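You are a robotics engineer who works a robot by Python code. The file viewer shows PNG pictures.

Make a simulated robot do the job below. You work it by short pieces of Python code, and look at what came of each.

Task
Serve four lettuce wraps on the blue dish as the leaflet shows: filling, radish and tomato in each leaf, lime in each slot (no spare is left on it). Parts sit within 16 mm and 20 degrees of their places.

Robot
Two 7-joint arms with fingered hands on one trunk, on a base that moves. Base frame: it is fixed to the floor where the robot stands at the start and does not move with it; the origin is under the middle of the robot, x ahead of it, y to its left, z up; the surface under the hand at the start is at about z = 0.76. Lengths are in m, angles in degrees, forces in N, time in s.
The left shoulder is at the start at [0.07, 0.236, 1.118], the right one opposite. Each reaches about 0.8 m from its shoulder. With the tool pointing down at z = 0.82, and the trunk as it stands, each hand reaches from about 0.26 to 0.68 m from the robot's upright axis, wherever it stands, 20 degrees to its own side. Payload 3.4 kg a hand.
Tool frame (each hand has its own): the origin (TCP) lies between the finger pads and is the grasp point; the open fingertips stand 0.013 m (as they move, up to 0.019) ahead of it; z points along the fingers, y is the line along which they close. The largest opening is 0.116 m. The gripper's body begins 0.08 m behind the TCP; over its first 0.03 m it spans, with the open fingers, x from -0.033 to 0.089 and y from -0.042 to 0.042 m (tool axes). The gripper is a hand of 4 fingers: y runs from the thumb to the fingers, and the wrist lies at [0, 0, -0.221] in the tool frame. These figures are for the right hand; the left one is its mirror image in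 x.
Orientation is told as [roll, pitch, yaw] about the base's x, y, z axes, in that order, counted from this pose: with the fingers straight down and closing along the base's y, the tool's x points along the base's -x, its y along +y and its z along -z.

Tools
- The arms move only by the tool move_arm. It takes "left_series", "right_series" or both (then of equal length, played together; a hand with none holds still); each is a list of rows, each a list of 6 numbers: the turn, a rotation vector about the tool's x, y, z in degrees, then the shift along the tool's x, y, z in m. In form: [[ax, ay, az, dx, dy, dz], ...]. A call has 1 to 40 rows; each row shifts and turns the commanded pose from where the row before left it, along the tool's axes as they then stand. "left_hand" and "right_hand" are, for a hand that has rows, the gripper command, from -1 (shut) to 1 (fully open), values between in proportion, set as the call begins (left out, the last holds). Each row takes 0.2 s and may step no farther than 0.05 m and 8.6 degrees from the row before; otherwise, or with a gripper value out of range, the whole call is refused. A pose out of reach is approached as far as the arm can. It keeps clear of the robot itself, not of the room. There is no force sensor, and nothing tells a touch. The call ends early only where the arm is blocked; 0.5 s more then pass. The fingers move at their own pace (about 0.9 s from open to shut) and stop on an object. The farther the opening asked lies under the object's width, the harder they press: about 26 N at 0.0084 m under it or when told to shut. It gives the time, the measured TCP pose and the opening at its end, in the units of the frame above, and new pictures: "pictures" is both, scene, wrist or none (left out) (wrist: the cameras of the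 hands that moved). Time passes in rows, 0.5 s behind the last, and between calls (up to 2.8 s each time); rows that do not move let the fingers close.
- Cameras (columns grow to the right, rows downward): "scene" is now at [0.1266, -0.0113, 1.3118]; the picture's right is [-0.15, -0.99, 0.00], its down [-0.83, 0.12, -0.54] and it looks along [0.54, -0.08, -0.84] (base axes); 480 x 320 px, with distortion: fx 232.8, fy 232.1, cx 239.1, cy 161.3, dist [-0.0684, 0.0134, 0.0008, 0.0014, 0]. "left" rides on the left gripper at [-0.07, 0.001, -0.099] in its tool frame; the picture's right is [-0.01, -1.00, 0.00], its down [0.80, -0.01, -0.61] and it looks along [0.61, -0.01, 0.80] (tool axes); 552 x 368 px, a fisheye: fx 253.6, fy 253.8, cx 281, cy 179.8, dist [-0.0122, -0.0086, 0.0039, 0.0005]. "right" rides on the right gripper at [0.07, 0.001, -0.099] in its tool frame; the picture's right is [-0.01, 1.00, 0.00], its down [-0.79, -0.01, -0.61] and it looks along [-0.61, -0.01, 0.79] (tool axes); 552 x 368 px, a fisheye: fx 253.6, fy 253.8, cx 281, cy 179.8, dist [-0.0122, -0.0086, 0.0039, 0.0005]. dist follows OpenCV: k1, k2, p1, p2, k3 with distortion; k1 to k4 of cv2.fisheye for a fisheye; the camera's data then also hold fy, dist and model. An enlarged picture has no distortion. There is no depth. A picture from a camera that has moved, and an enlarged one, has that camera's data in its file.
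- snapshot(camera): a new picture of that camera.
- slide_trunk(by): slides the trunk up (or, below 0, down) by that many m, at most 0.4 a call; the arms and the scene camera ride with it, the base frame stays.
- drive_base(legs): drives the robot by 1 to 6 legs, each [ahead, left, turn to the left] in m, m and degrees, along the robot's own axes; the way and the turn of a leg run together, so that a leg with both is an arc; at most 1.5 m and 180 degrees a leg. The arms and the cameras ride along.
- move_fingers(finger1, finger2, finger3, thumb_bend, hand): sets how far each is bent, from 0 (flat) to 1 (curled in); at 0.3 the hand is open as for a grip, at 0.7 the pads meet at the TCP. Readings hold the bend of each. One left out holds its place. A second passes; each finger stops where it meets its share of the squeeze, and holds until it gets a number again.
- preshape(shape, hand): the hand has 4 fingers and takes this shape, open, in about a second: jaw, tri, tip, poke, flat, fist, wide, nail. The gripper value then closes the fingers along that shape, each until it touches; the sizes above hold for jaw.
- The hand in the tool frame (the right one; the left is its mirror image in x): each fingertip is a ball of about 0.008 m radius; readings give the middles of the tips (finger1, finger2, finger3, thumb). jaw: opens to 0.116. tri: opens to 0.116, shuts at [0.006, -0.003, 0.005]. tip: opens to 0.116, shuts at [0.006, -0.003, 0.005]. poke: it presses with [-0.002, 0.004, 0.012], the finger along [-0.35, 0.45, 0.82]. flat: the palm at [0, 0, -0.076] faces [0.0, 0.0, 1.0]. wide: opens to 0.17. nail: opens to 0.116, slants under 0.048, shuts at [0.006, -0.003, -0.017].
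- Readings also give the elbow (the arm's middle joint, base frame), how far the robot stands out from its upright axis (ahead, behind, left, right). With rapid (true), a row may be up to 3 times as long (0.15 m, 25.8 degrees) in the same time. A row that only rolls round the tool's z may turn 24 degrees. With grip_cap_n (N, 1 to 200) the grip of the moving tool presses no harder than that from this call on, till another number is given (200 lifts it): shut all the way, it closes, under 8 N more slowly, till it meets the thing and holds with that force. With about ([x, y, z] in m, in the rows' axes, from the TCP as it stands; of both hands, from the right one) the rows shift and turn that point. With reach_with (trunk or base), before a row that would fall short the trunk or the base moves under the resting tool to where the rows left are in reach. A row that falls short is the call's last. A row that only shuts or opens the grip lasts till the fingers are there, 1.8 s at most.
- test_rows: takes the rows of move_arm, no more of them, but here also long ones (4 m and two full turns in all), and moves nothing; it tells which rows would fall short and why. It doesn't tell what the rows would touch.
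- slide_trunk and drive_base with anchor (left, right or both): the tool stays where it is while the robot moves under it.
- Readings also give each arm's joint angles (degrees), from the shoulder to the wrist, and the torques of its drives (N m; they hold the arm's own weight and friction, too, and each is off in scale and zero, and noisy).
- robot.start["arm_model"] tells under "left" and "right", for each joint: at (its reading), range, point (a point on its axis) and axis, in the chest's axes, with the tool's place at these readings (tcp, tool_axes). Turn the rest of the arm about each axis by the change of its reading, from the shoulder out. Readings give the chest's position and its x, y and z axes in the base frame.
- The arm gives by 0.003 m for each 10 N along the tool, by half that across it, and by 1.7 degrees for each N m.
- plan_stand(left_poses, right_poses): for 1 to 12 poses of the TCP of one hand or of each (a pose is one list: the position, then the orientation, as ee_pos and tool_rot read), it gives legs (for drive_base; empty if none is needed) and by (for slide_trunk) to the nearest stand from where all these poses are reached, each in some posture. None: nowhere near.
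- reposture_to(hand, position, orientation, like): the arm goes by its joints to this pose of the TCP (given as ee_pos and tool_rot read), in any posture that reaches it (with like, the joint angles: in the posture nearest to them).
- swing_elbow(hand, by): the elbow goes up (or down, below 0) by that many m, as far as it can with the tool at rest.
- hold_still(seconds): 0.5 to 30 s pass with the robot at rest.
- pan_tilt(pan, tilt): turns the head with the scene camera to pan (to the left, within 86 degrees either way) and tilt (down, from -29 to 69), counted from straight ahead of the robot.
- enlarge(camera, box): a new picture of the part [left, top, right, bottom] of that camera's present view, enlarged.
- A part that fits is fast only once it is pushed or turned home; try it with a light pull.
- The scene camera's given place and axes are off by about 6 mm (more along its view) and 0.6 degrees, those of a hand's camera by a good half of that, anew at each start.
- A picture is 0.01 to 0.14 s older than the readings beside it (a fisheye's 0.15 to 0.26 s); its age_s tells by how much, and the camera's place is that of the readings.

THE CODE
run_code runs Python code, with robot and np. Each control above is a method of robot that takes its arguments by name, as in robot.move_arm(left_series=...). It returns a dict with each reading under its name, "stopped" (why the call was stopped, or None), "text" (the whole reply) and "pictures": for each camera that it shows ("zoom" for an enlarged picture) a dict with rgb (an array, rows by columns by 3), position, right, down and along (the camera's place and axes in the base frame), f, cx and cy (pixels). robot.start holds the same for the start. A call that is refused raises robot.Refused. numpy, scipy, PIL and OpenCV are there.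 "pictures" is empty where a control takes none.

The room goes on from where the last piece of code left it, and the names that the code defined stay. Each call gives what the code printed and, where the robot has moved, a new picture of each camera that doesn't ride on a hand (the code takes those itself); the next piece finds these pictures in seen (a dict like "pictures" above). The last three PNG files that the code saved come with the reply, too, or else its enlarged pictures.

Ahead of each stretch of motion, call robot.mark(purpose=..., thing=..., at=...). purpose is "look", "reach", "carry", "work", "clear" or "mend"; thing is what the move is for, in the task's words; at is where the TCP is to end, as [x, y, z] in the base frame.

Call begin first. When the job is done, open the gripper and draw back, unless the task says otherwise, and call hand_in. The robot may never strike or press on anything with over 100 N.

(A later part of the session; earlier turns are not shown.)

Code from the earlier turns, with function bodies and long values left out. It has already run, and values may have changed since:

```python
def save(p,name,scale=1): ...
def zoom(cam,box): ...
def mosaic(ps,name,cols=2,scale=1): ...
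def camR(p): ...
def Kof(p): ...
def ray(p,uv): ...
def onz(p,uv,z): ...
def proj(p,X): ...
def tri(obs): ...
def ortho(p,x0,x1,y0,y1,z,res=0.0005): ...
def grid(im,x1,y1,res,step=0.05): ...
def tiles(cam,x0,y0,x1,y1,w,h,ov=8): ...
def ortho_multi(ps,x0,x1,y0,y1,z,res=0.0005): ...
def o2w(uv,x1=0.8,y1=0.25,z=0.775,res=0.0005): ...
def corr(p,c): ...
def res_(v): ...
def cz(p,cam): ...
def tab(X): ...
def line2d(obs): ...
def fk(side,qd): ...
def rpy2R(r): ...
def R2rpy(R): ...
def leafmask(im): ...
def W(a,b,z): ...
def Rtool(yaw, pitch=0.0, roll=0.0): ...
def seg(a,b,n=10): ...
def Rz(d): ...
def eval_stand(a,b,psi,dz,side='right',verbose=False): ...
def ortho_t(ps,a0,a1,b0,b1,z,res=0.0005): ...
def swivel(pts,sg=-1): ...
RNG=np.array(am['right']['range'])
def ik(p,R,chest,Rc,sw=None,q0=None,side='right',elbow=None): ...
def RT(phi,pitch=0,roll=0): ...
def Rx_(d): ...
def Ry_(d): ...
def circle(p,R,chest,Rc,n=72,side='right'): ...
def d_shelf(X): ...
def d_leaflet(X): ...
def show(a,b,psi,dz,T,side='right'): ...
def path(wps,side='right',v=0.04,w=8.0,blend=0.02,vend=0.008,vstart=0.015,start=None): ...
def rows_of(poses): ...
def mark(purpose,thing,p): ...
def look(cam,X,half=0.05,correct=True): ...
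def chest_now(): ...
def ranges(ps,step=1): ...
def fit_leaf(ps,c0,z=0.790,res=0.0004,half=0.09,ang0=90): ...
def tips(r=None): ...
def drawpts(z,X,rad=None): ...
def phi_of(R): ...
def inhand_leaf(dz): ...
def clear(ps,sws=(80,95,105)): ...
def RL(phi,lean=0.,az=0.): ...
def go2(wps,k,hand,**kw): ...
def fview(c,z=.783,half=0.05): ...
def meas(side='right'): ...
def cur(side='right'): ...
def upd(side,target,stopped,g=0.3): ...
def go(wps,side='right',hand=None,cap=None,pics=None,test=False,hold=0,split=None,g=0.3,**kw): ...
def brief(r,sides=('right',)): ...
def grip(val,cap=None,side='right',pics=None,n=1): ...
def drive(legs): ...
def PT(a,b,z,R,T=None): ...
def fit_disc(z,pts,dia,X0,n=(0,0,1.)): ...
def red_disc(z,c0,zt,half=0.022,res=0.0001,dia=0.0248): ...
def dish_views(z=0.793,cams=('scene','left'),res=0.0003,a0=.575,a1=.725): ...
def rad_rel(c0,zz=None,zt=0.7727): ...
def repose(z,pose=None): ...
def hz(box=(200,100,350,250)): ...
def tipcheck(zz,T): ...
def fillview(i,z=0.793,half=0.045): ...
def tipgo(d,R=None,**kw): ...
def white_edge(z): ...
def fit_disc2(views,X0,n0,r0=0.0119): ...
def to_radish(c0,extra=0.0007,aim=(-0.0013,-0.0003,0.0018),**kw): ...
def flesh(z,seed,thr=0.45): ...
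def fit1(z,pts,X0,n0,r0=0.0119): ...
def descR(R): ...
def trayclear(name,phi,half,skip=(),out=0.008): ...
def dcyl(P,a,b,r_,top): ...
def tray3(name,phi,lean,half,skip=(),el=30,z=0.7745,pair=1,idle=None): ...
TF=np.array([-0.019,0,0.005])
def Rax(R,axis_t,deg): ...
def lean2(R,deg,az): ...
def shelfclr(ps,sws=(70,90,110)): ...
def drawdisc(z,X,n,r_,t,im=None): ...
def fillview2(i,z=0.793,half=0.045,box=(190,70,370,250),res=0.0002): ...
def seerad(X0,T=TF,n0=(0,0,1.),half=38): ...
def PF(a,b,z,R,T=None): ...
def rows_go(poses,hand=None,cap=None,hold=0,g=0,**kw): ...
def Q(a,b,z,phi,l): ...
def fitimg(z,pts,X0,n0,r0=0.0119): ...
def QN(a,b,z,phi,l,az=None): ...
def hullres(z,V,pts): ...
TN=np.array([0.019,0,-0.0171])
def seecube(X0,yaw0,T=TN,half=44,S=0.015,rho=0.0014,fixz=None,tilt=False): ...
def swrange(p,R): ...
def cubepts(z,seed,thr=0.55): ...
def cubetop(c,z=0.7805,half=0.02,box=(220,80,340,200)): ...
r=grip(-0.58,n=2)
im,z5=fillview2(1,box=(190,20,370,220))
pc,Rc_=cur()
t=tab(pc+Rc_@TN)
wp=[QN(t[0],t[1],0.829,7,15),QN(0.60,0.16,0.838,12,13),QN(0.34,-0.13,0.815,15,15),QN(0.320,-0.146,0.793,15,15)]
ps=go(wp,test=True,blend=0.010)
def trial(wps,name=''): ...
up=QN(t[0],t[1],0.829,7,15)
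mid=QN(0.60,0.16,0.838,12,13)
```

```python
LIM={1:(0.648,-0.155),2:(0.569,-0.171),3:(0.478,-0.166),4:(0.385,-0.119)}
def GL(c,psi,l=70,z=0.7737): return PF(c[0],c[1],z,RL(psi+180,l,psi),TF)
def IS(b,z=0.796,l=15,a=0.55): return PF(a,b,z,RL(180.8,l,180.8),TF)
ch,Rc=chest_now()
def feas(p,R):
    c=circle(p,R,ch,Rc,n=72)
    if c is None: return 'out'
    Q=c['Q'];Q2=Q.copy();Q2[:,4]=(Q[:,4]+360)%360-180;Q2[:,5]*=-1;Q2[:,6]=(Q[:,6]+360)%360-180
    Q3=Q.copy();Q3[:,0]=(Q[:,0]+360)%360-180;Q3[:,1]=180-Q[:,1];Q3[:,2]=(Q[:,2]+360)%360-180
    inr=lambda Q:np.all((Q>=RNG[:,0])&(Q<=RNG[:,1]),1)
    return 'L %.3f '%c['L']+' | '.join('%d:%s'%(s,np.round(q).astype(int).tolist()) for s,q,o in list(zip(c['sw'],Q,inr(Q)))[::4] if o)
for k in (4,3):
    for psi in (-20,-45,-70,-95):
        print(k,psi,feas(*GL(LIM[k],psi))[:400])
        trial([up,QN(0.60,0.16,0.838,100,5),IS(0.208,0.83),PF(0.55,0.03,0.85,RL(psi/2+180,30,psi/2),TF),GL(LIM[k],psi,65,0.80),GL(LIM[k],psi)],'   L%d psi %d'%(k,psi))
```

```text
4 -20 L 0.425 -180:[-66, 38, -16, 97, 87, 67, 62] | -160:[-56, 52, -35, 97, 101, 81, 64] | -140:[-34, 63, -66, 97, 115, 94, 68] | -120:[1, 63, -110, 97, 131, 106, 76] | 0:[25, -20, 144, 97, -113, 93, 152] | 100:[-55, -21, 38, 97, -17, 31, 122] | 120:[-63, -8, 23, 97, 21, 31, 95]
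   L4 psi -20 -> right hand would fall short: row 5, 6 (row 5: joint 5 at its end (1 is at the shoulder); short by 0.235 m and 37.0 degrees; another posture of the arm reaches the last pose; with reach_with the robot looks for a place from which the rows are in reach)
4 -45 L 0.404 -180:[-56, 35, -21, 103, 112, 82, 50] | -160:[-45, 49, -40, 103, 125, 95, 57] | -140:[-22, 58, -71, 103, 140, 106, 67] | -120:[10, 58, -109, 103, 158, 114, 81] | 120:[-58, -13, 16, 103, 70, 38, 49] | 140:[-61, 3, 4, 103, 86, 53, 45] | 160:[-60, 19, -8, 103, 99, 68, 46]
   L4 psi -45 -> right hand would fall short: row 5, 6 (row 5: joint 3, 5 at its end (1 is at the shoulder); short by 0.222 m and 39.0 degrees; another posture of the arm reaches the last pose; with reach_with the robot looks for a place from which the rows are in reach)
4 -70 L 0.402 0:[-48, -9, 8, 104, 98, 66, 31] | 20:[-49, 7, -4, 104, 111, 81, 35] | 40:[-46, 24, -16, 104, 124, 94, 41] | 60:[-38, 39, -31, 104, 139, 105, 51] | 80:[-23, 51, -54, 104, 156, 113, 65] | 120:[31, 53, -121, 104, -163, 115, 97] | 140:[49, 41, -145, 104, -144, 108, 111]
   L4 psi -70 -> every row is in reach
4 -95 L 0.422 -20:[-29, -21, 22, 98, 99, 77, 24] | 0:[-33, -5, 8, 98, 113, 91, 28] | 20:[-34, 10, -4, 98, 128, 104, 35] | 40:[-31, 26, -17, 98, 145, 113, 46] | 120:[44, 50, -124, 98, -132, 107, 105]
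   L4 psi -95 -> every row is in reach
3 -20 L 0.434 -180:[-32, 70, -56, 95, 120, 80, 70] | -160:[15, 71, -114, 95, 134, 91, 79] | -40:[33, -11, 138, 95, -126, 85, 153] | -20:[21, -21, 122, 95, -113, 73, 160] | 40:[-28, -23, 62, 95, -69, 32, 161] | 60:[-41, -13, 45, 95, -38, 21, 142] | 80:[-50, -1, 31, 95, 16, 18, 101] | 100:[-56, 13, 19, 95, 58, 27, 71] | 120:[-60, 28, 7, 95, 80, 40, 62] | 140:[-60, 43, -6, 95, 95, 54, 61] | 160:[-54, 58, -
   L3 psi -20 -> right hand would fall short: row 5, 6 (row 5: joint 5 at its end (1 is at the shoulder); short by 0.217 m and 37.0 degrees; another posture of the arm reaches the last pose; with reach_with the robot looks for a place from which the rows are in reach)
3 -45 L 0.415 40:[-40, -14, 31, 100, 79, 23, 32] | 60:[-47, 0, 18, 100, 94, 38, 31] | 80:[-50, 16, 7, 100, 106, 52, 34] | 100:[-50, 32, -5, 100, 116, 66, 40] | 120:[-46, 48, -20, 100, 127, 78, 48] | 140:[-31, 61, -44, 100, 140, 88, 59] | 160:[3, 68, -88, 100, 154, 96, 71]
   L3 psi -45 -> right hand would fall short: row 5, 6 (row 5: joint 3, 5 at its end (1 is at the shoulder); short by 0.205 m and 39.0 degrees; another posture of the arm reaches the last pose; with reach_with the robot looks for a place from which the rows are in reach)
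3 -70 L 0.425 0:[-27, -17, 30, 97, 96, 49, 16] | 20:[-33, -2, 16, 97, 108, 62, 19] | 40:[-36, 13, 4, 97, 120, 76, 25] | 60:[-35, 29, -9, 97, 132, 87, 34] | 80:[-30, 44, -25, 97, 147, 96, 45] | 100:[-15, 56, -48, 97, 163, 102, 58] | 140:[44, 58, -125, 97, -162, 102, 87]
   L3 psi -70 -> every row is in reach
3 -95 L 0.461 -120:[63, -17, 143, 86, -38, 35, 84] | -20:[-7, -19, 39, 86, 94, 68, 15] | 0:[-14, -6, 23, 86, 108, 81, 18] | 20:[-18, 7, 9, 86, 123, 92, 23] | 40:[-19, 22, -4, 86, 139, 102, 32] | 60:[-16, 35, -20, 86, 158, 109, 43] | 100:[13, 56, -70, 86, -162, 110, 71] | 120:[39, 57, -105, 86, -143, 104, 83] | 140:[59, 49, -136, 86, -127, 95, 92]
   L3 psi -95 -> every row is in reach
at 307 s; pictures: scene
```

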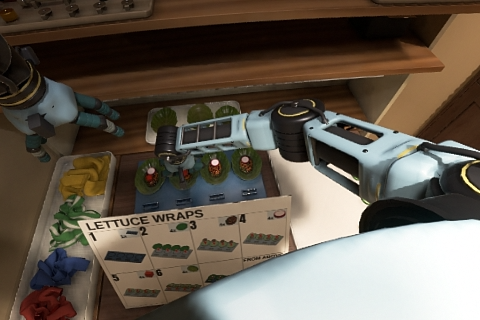

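```python
wp=[QN(t[0],t[1],0.829,7,15),QN(0.60,0.16,0.838,12,10),QN(0.34,-0.13,0.815,15,4),QN(0.320,-0.1455,0.792,15,4)]
ps=go(wp,test=True,blend=0.010)
mark('reach','tomato',QN(0.319,-0.146,0.778,15,4)[0])
r=go(wp,blend=0.010,vstart=0.005,hold=1)
w=repose(robot.snapshot(camera='right')['pictures']['right'])
im=grid(ortho_t([w],0.29,0.38,-0.24,-0.10,0.7805,0.00018),0.38,-0.10,0.00018,0.01)
mosaic([cubetop((0.319,-0.146)),im],'a.png');print(tab(tips()).round(4))
```

```text
20 rows: every row is in reach
22 rows; err mm [-0.6 -1.5  0.8] deg [-0.1  0.1 -0.1] swivel 164
  t 311.9  right [ 0.3389 -0.1418  0.7771] gap 0.0243 q [56.0, 110.1, -137.3, 117.7, -158.1, 16.7, 145.4] elbow [ 0.272 -0.204  1.295]
[[ 0.3145 -0.1279  0.7931]
 [ 0.3502 -0.1168  0.796 ]
 [ 0.3609 -0.1567  0.7951]
 [ 0.3253 -0.1672  0.793 ]]
at 312 s; pictures: scene, a.png
```

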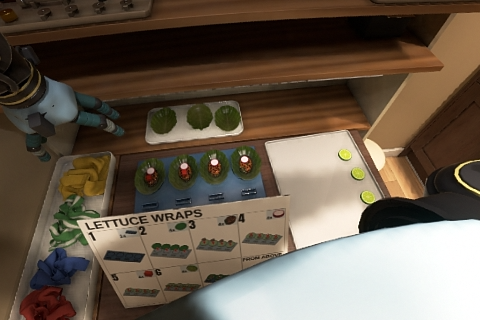

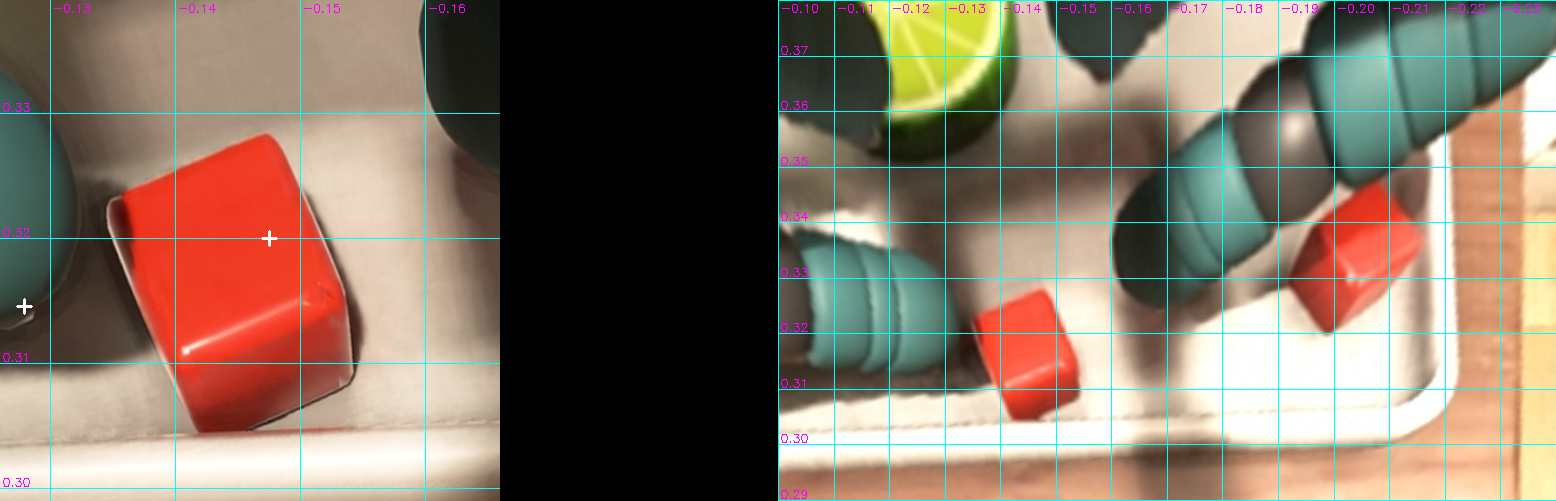

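```python
pc,Rc_=cur();p,R=meas();d=W(0.3208,-0.1438,0.7778)-(p+R@TN);d0=d+(p-pc)*0.3;print(tab(d),tab(d0))
Rn=RL(13,4,13);tc=pc+Rc_@TN
r=go([(tc+[d0[0],d0[1],d0[2]+0.009]-Rn@TN,Rn),(tc+d0-Rn@TN,Rn)],blend=0.003,v=0.007,vend=0.003,hold=1,g=0)
mosaic([cubetop((0.319,-0.145)),hz((180,80,380,260))],'a.png');print(r['right_fingertips'],tab(tips()).round(4),r['right_joint torques'])
```

```text
[ 0.0014  0.0031 -0.0151] [ 0.0013  0.0028 -0.0149]
4 rows; err mm [ 0.5 -0.1  1.4] deg [-0.1  0.2  0.3] swivel 162
  t 312.9  right [ 0.3412 -0.1387  0.763 ] gap 0.0243 q [64.0, 108.6, -144.6, 115.6, -158.0, 17.8, 146.7] elbow [ 0.276 -0.207  1.277]
[[0.0189, 0.0196, -0.0174], [-0.0186, 0.0212, -0.0177], [-0.0186, -0.0201, -0.0167], [0.0185, -0.0211, -0.0172]] [[ 0.3173 -0.1242  0.7791]
 [ 0.3533 -0.114   0.7819]
 [ 0.3628 -0.1542  0.7809]
 [ 0.327  -0.1637  0.779 ]] [-1.31, 3.86, 0.87, 1.12, -0.02, 0.05, 0.05]
at 313 s; pictures: scene, a.png
```

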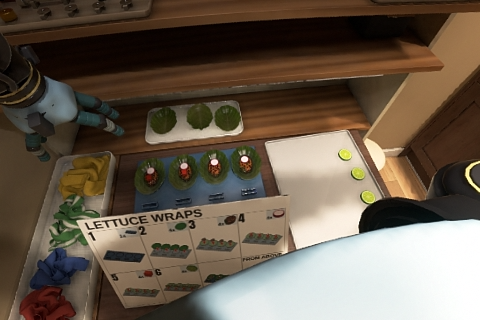

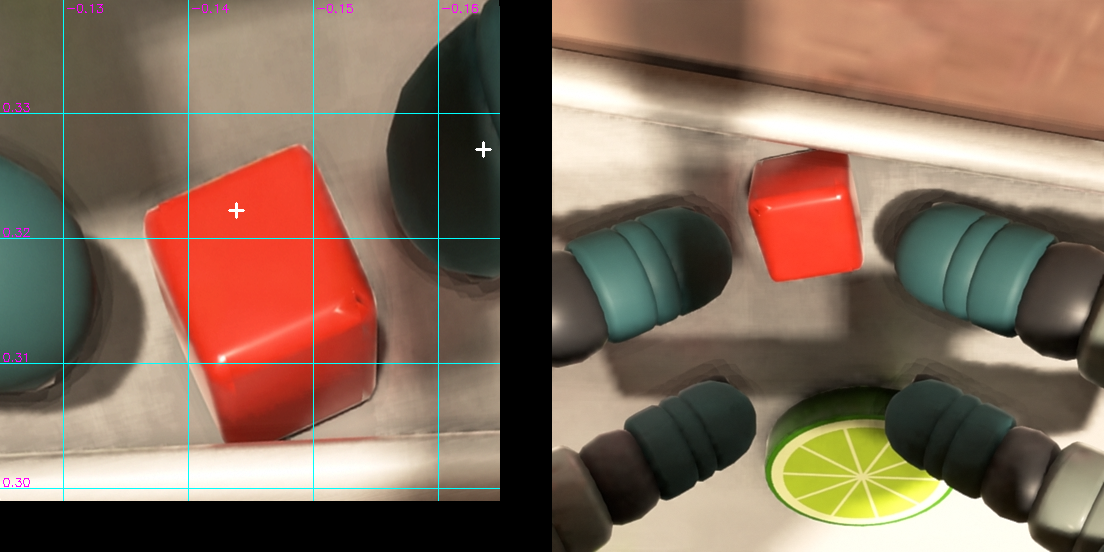

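```python
pc,Rc_=cur();Rn=RL(15,4,15);tc=pc+Rc_@TN
r=go([(tc+W(-0.0024,-0.0014,-0.0010)-Rn@TN,Rn)],g=0)
r=grip(-0.84,cap=3,n=3)
mosaic([cubetop((0.319,-0.145)),hz((180,80,380,260))],'a.png');print(tab(tips()).round(4))
```

```text
1 rows; err mm [ 1.3 -0.3  0.8] deg [0.1 0.2 0. ] swivel 163
  t 313.5  right [ 0.3395 -0.1397  0.7614] gap 0.0243 q [63.6, 108.5, -144.7, 115.3, -158.7, 17.2, 145.8] elbow [ 0.276 -0.207  1.277]
  t 314.8  right [ 0.3394 -0.1397  0.7614] gap 0.0133 q [63.6, 108.5, -144.7, 115.3, -158.7, 17.2, 145.7] elbow [ 0.276 -0.207  1.277]
   tips [[0.0182, 0.014, -0.0189], [-0.0188, 0.0129, -0.0199], [-0.0194, -0.0126, -0.0182], [0.0186, -0.0149, -0.018]]
[[ 0.317  -0.1312  0.7791]
 [ 0.3529 -0.1227  0.7825]
 [ 0.3602 -0.1472  0.7808]
 [ 0.3242 -0.1592  0.7781]]
at 315 s; pictures: scene, a.png
```

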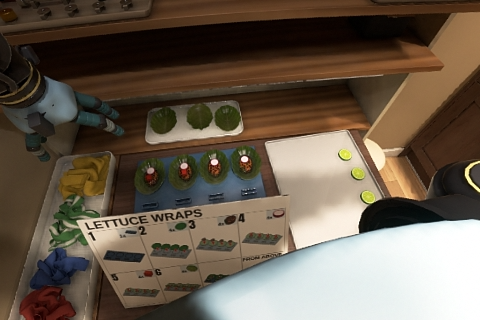

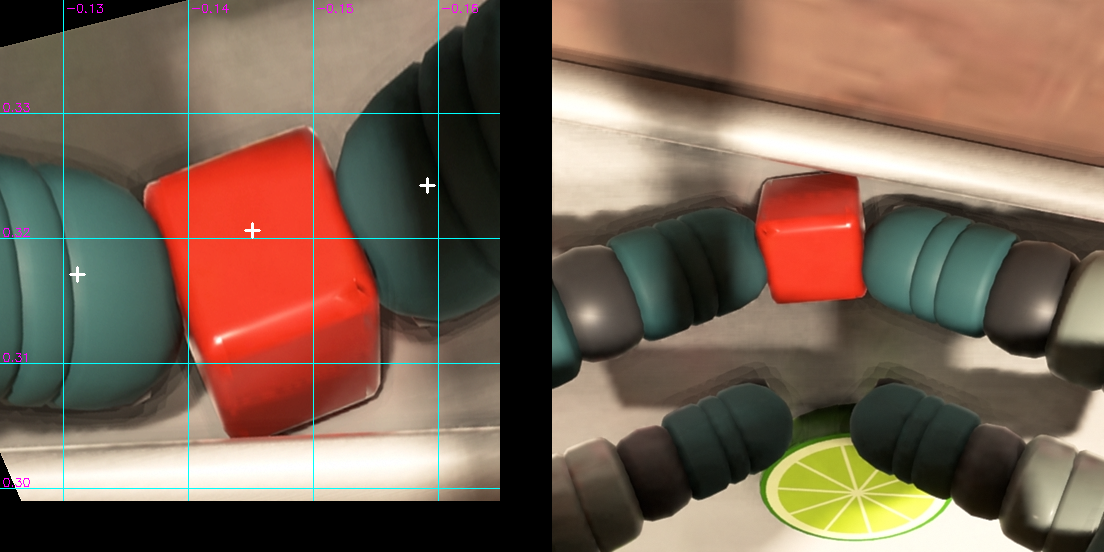

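```python
pc,Rc_=cur();t=tab(pc+Rc_@TN);zg=tab(tips())[[0,3],2].mean()
wp=[QN(t[0]+0.001,t[1],0.800,15,4),QN(0.42,-0.06,0.825,60,3),QN(0.57,0.09,0.832,120,0),QN(0.625,0.28,0.828,172,2),QN(0.637,0.306,0.818,178,4)]
ps=go(wp,test=True,blend=0.012);shelfclr(ps,sws=(70,100,130))
mark('carry','tomato',QN(0.6375,0.3065,0.8085,178,4)[0])
r=go(wp,blend=0.012,vstart=0.006,hold=1,cap=2)
im,z5=fillview2(2,box=(190,20,370,220))
mosaic([z5,im,look('scene',W(0.645,0.306,0.80),0.04)],'a.png',cols=3);print(tab(tips()).round(4),zg)
```

```text
24 rows: every row is in reach
sw 70 shelf 0.027 leaflet 0.062 qend [  52.   23.  -78.   72. -119.   78.  -23.] L 0.499
sw 100 shelf 0.027 leaflet 0.085 qend [  72.   22. -109.   72.  -95.   62.  -18.] L 0.499
sw 130 shelf 0.026 leaflet 0.085 qend [  88.   12. -138.   72.  -69.   45.  -20.] L 0.499
26 rows; err mm [-1.   2.5  1.4] deg [-0.1  0.  -0.2] swivel 87
  t 321.0  right [0.6159 0.3092 0.8037] gap 0.0128 q [63.0, 24.1, -95.4, 74.2, -106.6, 69.4, -17.7] elbow [0.517 0.052 1.146]
[[0.6357 0.2946 0.8195]
 [0.598  0.297  0.8249]
 [0.5983 0.3225 0.8232]
 [0.6363 0.3232 0.8191]] 0.7785891856124165
at 321 s; pictures: scene, a.png
```

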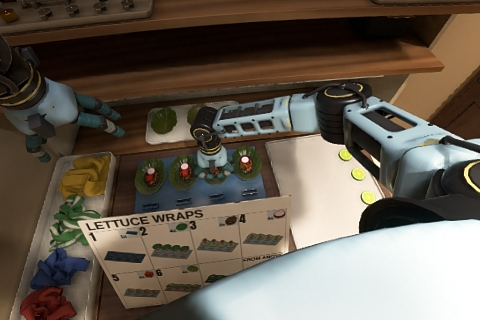

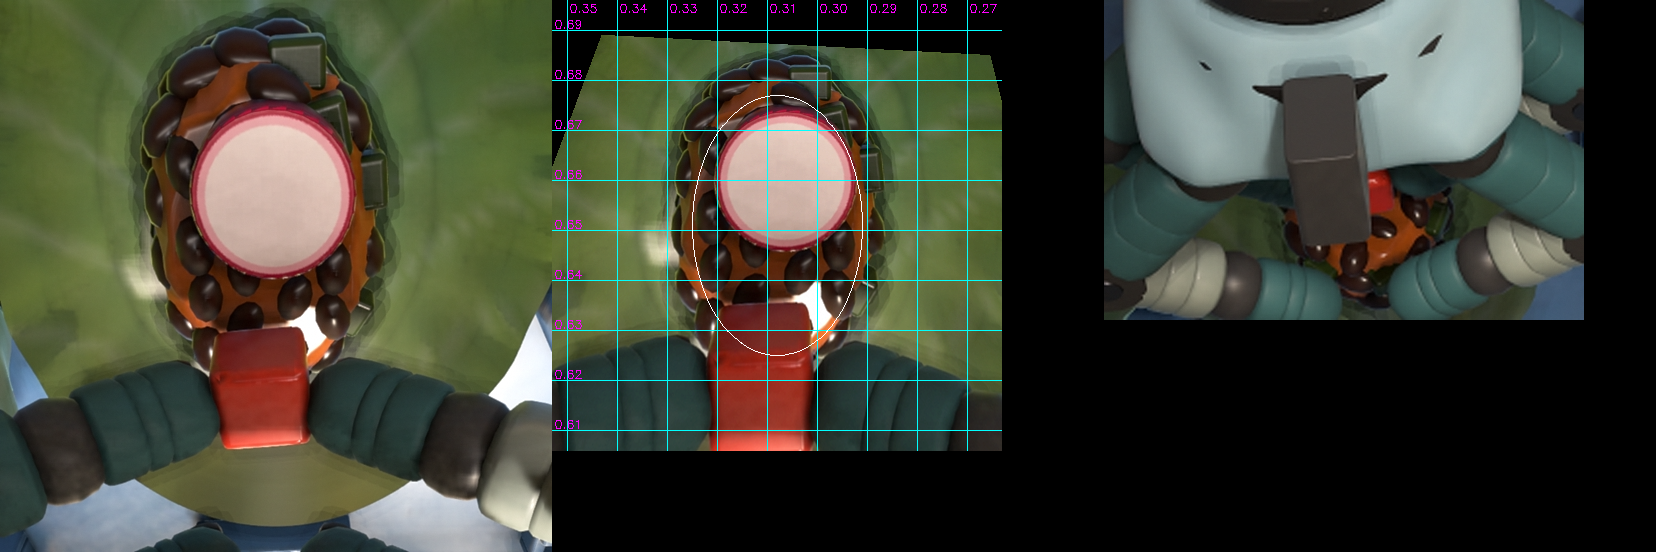

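```python
pc,Rc_=cur();t=tab(pc+Rc_@TN);print(t)
r=go([QN(t[0]+0.0005,t[1]+0.001,0.8068,178,4)],v=0.005,w=3,vstart=0.003,vend=0.002,cap=2,hold=1,g=0)
im,z5=fillview2(2,box=(190,20,370,220))
mosaic([z5,im,look('left',W(0.645,0.306,0.80),0.04)],'a.png',cols=3);print(tab(tips()).round(4),r['right_fingertips'])
```

```text
[0.6367 0.3067 0.8184]
4 rows; err mm [0.4 0.3 0.2] deg [-0.1  0.1 -0.1] swivel 87
  t 322.0  right [0.6174 0.3088 0.7913] gap 0.0128 q [61.9, 23.0, -95.7, 71.6, -106.8, 68.1, -18.9] elbow [0.512 0.057 1.143]
[[0.6373 0.2941 0.8071]
 [0.5997 0.2965 0.8125]
 [0.5999 0.322  0.8108]
 [0.6379 0.3227 0.8067]] [[0.0192, 0.0139, -0.0172], [-0.0188, 0.0129, -0.0199], [-0.0194, -0.0126, -0.0182], [0.0188, -0.0147, -0.0168]]
at 322 s; pictures: scene, a.png
```

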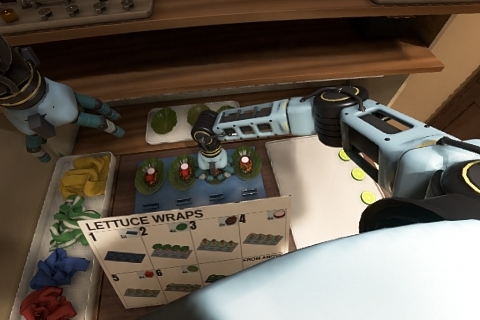

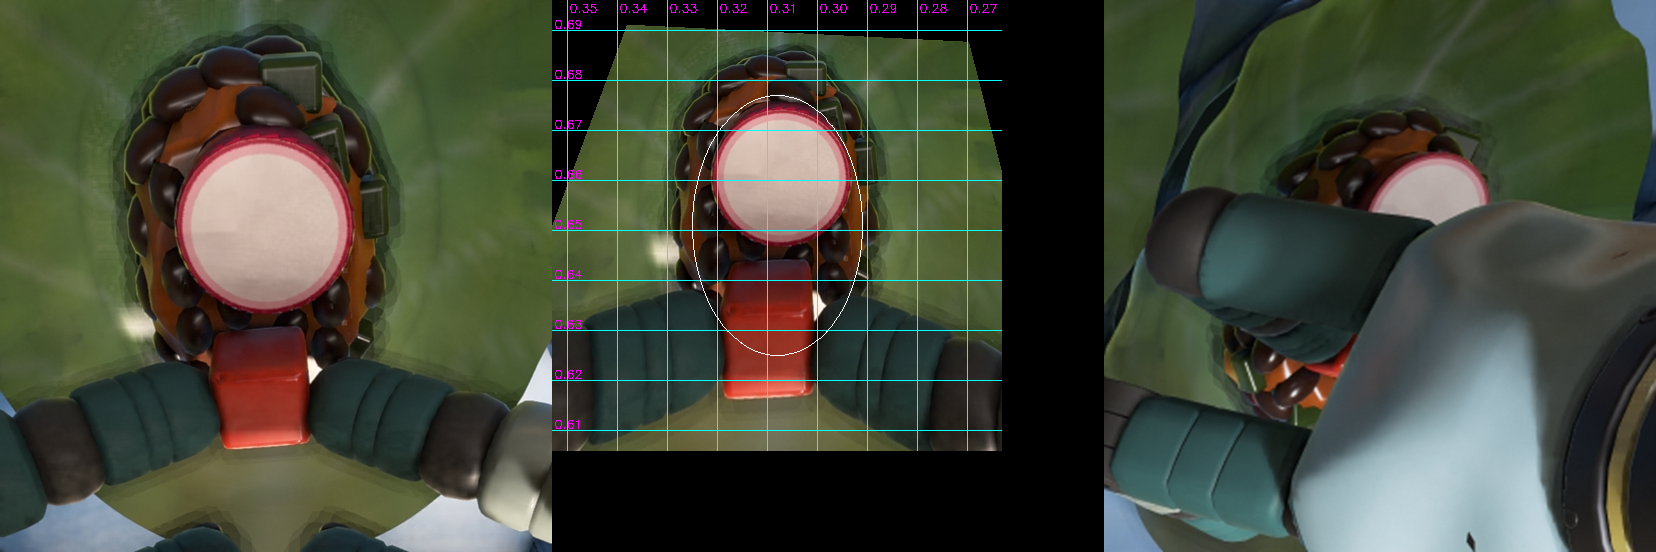

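```python
mark('clear','tomato',cur()[0]+[0,0,0.022])
r=grip(-0.60,n=2)
im,z5=fillview2(2,box=(190,20,370,220));print(tab(tips()).round(4))
pc,Rc_=cur();t=tab(pc+Rc_@TN)
wp=[QN(t[0],t[1],0.829,178,3),QN(0.58,0.13,0.836,155,2),QN(0.36,-0.18,0.815,112,9),QN(0.338,-0.205,0.793,112,9)]
ps=go(wp,test=True,blend=0.010);shelfclr(ps,sws=(80,110));mosaic([z5,im],'a.png')
```

```text
t 323.4  right [0.6175 0.3086 0.7912] gap 0.0225 q [61.9, 23.0, -95.7, 71.6, -106.8, 68.1, -18.8] elbow [0.512 0.057 1.143]
   tips [[0.0192, 0.0193, -0.0175], [-0.0194, 0.0184, -0.0181], [-0.0191, -0.0195, -0.0168], [0.0195, -0.0207, -0.0166]]
[[0.6371 0.2885 0.8074]
 [0.5987 0.2909 0.8106]
 [0.6004 0.3288 0.8093]
 [0.6389 0.3285 0.8064]]
18 rows: every row is in reach
sw 80 shelf 0.026 leaflet 0.075 qend [ -59.   17.   46.  104. -122.   76.  -47.] L 0.401
sw 110 shelf 0.026 leaflet 0.083 qend [ -77.   36.   37.  104. -107.   55.  -37.] L 0.401
at 323 s; pictures: scene, a.png
```

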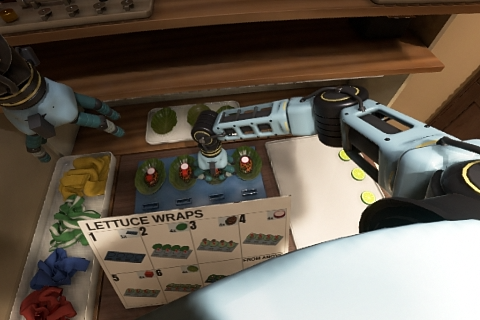

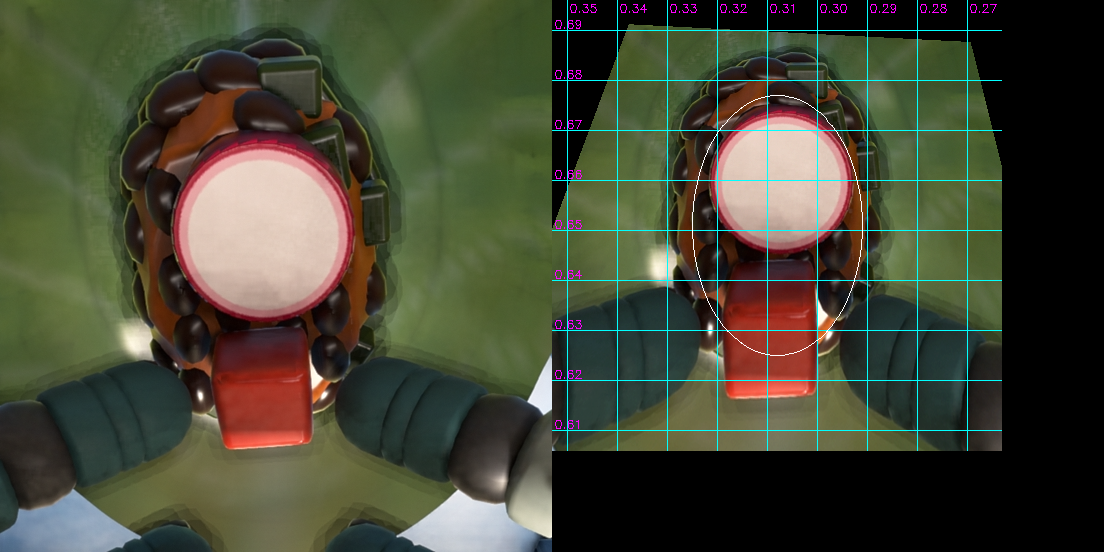

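```python
mark('reach','tomato',QN(0.338,-0.205,0.7797,112,9)[0])
r=go(wp,blend=0.010,vstart=0.005,hold=1)
w=repose(robot.snapshot(camera='right')['pictures']['right'])
mosaic([cubetop((0.333,-0.208),half=0.025,box=(210,50,370,210)),w],'a.png');print(tab(tips()).round(4),tab(w['position']))
```

```text
20 rows; err mm [ 0.6 -0.9 -3. ] deg [ 0.1 -0.2  0.2] swivel 164
  t 328.6  right [ 0.3305 -0.186   0.7761] gap 0.0227 q [52.6, 108.9, -132.3, 103.6, -64.8, 15.7, -42.8] elbow [ 0.281 -0.204  1.294]
[[ 0.3208 -0.2134  0.7903]
 [ 0.3054 -0.179   0.7966]
 [ 0.3424 -0.1637  0.7958]
 [ 0.3579 -0.1985  0.7895]] [ 0.3599 -0.2665  0.8623]
at 329 s; pictures: scene, a.png
```

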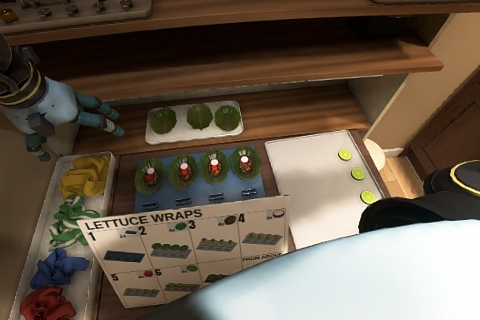

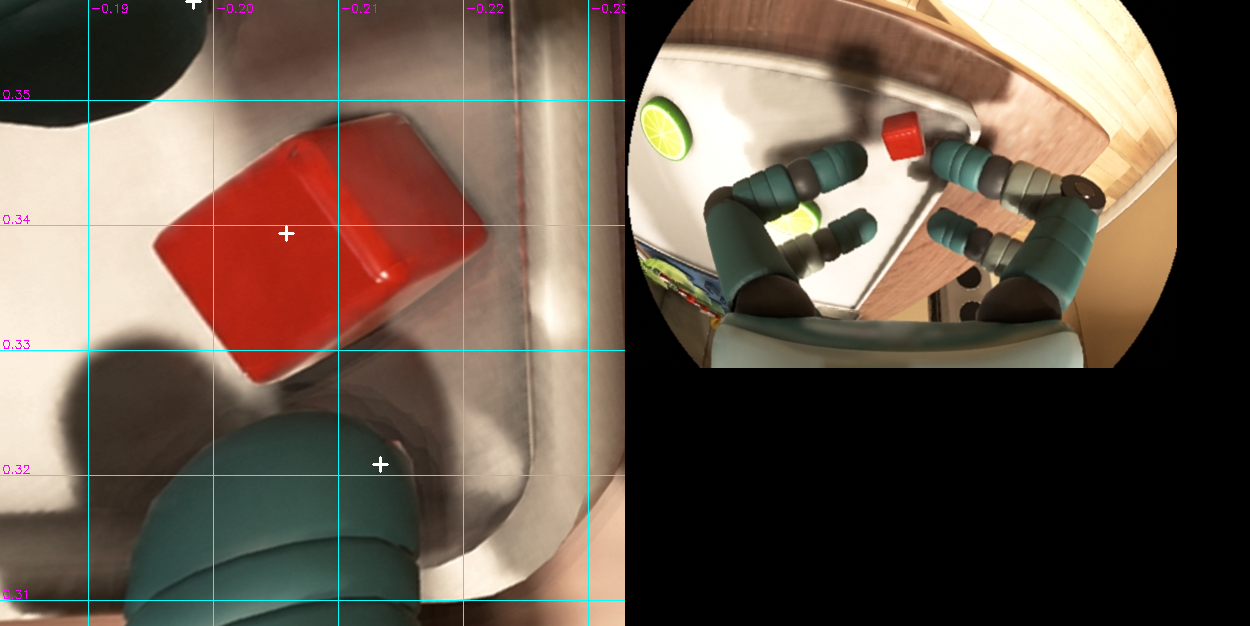

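```python
pc,Rc_=cur();p,R=meas();d=W(0.337,-0.2040,0.7793)-(p+R@TN);d0=d+(p-pc)*0.3;print(tab(d),tab(d0))
Rn=RL(114,9,114);tc=pc+Rc_@TN
r=go([(tc+[d0[0],d0[1],d0[2]+0.007]-Rn@TN,Rn),(tc+d0-Rn@TN,Rn)],blend=0.003,v=0.006,vend=0.002,hold=1,g=0)
mosaic([cubetop((0.333,-0.208),half=0.025,box=(210,50,370,210)),hz((180,80,380,260))],'a.png');print(r['right_fingertips'],tab(tips()).round(4),r['right_joint torques'])
```

```text
[-0.0016  0.0019 -0.0107] [-0.0015  0.0017 -0.0113]
4 rows; err mm [ 2.2 -1.6 -1.1] deg [ 0.3  0.1 -0.1] swivel 167
  t 329.6  right [ 0.3302 -0.1855  0.7658] gap 0.0227 q [50.4, 105.6, -132.5, 102.2, -59.9, 13.3, -47.5] elbow [ 0.291 -0.205  1.287]
[[0.0192, 0.0193, -0.0175], [-0.019, 0.0206, -0.0178], [-0.0191, -0.0195, -0.0168], [0.0195, -0.0207, -0.0166]] [[ 0.3213 -0.2133  0.78  ]
 [ 0.3049 -0.1794  0.7864]
 [ 0.3414 -0.1629  0.7855]
 [ 0.358  -0.1972  0.779 ]] [-1.7, 6.75, 0.69, -0.01, 0.13, 0.0, 0.07]
at 330 s; pictures: scene, a.png
```

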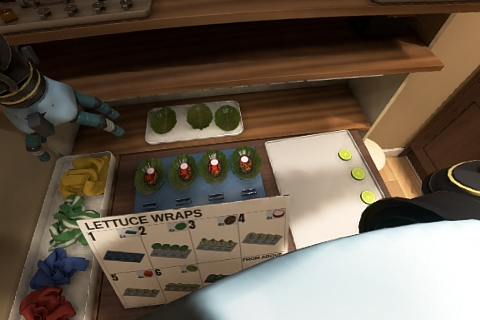

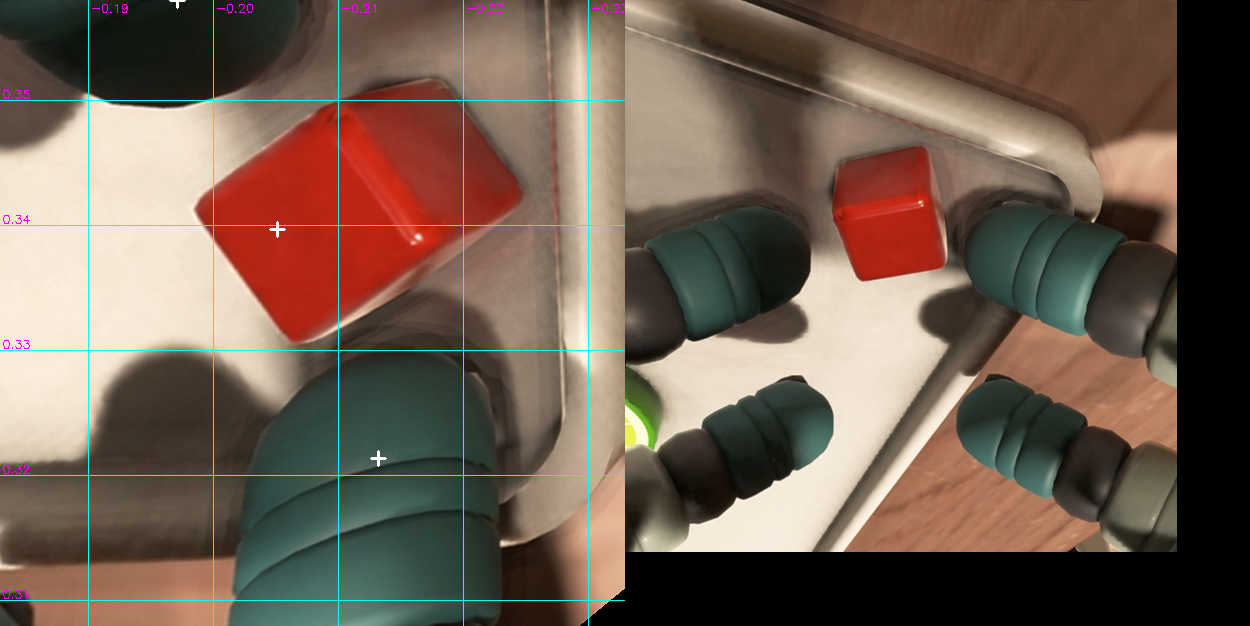

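```python
pc,Rc_=cur();Rn=RL(117,9,117);tc=pc+Rc_@TN
r=go([(tc+W(0.0008,-0.0016,-0.0002)-Rn@TN,Rn)],g=0)
r=grip(-0.84,cap=3,n=3)
mosaic([cubetop((0.335,-0.208),half=0.025,box=(210,50,370,210)),hz((180,80,380,260))],'a.png');print(tab(tips()).round(4))
```

```text
2 rows; err mm [ 2.4  0.5 -1.4] deg [ 0.4  0.1 -0.2] swivel 167
  t 330.2  right [ 0.3302 -0.1855  0.7653] gap 0.0227 q [50.2, 105.5, -131.9, 101.9, -61.0, 14.1, -49.0] elbow [ 0.292 -0.206  1.284]
  t 331.4  right [ 0.33   -0.1856  0.7655] gap 0.0125 q [50.2, 105.6, -131.9, 101.9, -61.1, 14.3, -49.0] elbow [ 0.292 -0.206  1.284]
   tips [[0.0186, 0.0143, -0.0174], [-0.0192, 0.0129, -0.0192], [-0.0192, -0.0133, -0.0183], [0.0197, -0.0145, -0.0179]]
[[ 0.3268 -0.2109  0.7796]
 [ 0.3113 -0.1773  0.7876]
 [ 0.3346 -0.1653  0.7867]
 [ 0.353  -0.1989  0.7799]]
at 331 s; pictures: scene, a.png
```

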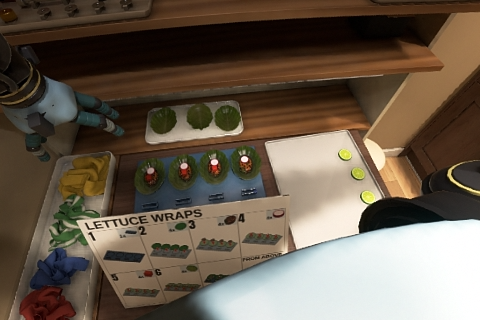

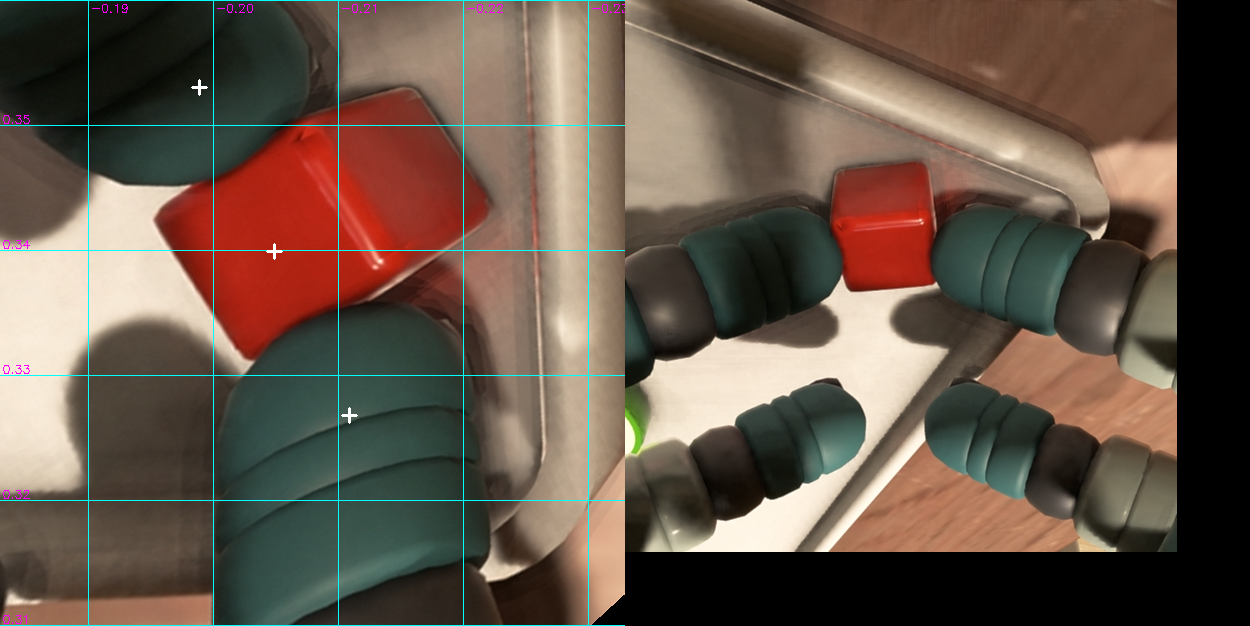

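```python
pc,Rc_=cur();t=tab(pc+Rc_@TN);zg=tab(tips())[[0,3],2].mean()
wp=[QN(t[0]+0.001,t[1]+0.001,0.800,117,9),QN(0.45,-0.06,0.822,140,6),QN(0.60,0.13,0.830,168,4),QN(0.631,0.198,0.827,176,6),QN(0.635,0.2034,0.819,176,6)]
ps=go(wp,test=True,blend=0.012);shelfclr(ps,sws=(70,100,130))
mark('carry','tomato',QN(0.635,0.2034,0.81,176,6)[0])
r=go(wp,blend=0.012,vstart=0.004,hold=1,cap=1.3)
im,z5=fillview2(3,box=(190,20,370,220))
mosaic([z5,im,look('scene',W(0.645,0.203,0.80),0.04)],'a.png',cols=3);print(tab(tips()).round(4),zg)
```

```text
16 rows: every row is in reach
sw 70 shelf 0.023 leaflet 0.099 qend [  42.   39.  -66.   85. -120.   81.  -29.] L 0.463
sw 100 shelf 0.023 leaflet 0.101 qend [  70.   41. -106.   85.  -99.   62.  -22.] L 0.463
sw 130 shelf 0.021 leaflet 0.101 qend [  91.   29. -140.   85.  -75.   43.  -23.] L 0.463
18 rows; err mm [ 0.4  0.5 -0.8] deg [-0.2 -0.1  0. ] swivel 85
  t 336.2  right [0.6148 0.2053 0.8032] gap 0.0126 q [54.5, 42.6, -85.4, 86.8, -110.3, 71.8, -23.6] elbow [ 0.485 -0.04   1.143]
[[0.6341 0.1896 0.8184]
 [0.5968 0.1923 0.8236]
 [0.5986 0.2199 0.8233]
 [0.6372 0.2184 0.8189]] 0.7797853064754359
at 336 s; pictures: scene, a.png
```

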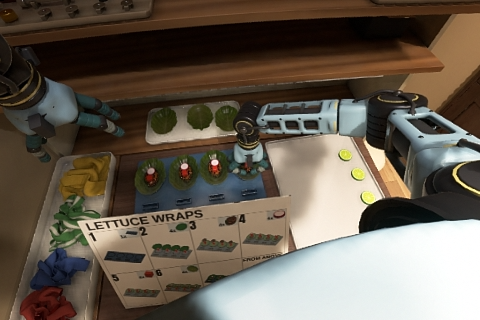

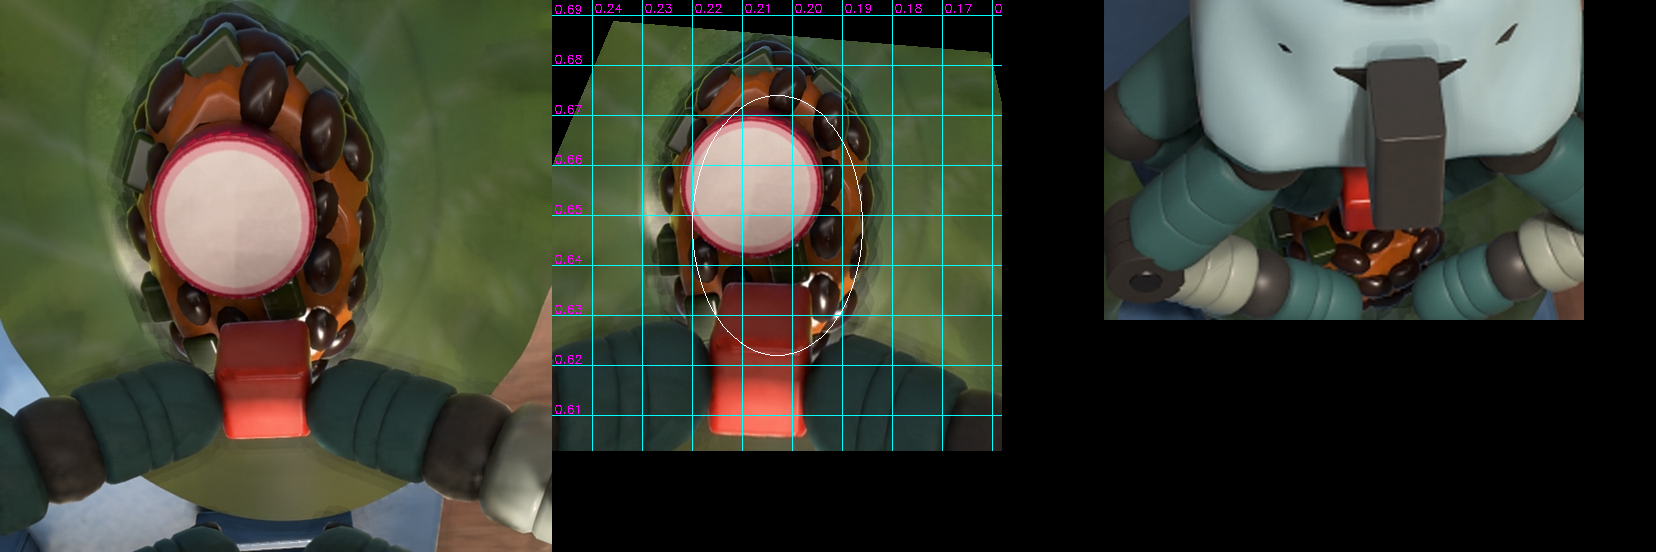

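```python
pc,Rc_=cur();t=tab(pc+Rc_@TN);print(t)
r=go([QN(t[0]-0.002,t[1]+0.0005,0.8097,176.5,7)],v=0.005,w=3,vstart=0.003,vend=0.002,cap=1.3,hold=1,g=0)
im,z5=fillview2(3,box=(190,20,370,220))
mosaic([z5,im,look('left',W(0.645,0.203,0.80),0.04)],'a.png',cols=3);print(tab(tips()).round(4),r['right_fingertips'])
```

```text
[0.6351 0.2036 0.8188]
3 rows; err mm [-0.5  0.3 -0.6] deg [-0.1  0.   0.1] swivel 85
  t 337.0  right [0.6117 0.2057 0.7944] gap 0.0126 q [53.9, 41.7, -85.5, 84.8, -109.4, 71.4, -25.5] elbow [ 0.488 -0.034  1.139]
[[0.6317 0.1887 0.8111]
 [0.5942 0.1924 0.8151]
 [0.5957 0.22   0.8149]
 [0.6343 0.2189 0.8097]] [[0.0188, 0.0158, -0.0191], [-0.0191, 0.0143, -0.0185], [-0.0192, -0.0133, -0.0183], [0.0197, -0.0145, -0.0179]]
at 337 s; pictures: scene, a.png
```

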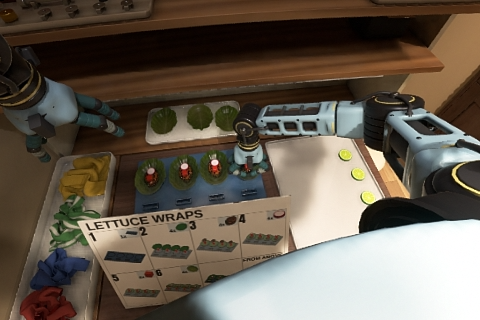

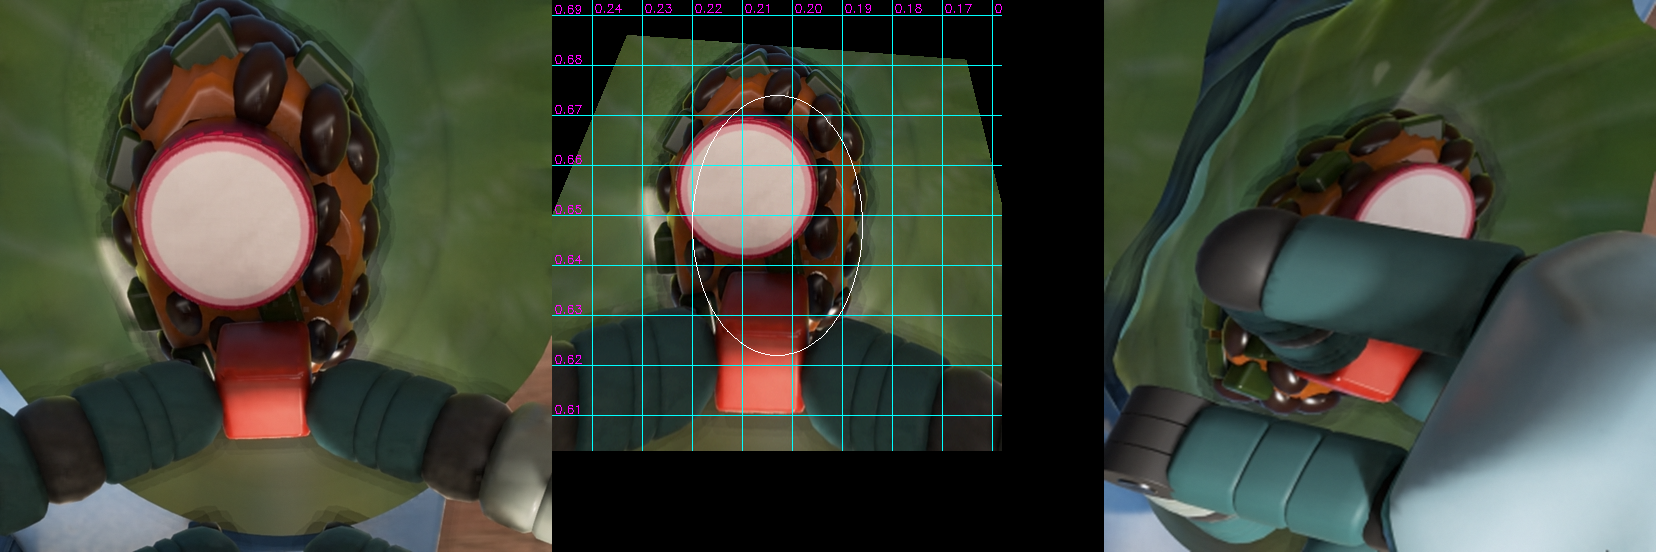

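```python
mark('clear','tomato',cur()[0]+[0,0,0.022])
r=grip(-0.60,n=2)
im,z5=fillview2(3,box=(190,20,370,220));print(tab(tips()).round(4))
zL=[look('scene',W(*LIM[k],0.77),0.035) for k in (1,2,3)]
zS=[look('scene',W(0.548,b,0.78),0.035) for b in (0.518,0.414,0.311)]
mosaic([z5,im],'a.png');mosaic(zL+zS,'b.png',cols=3)
```

```text
t 338.2  right [0.6118 0.206  0.7944] gap 0.0221 q [53.9, 41.7, -85.5, 84.8, -109.4, 71.4, -25.5] elbow [ 0.488 -0.034  1.139]
   tips [[0.0192, 0.02, -0.0169], [-0.0183, 0.0193, -0.0175], [-0.0196, -0.0186, -0.0175], [0.0191, -0.0191, -0.0177]]
[[0.6317 0.1848 0.8089]
 [0.5946 0.1877 0.814 ]
 [0.5956 0.2256 0.8141]
 [0.634  0.2238 0.8096]]
at 338 s; pictures: scene, a.png, b.png
```

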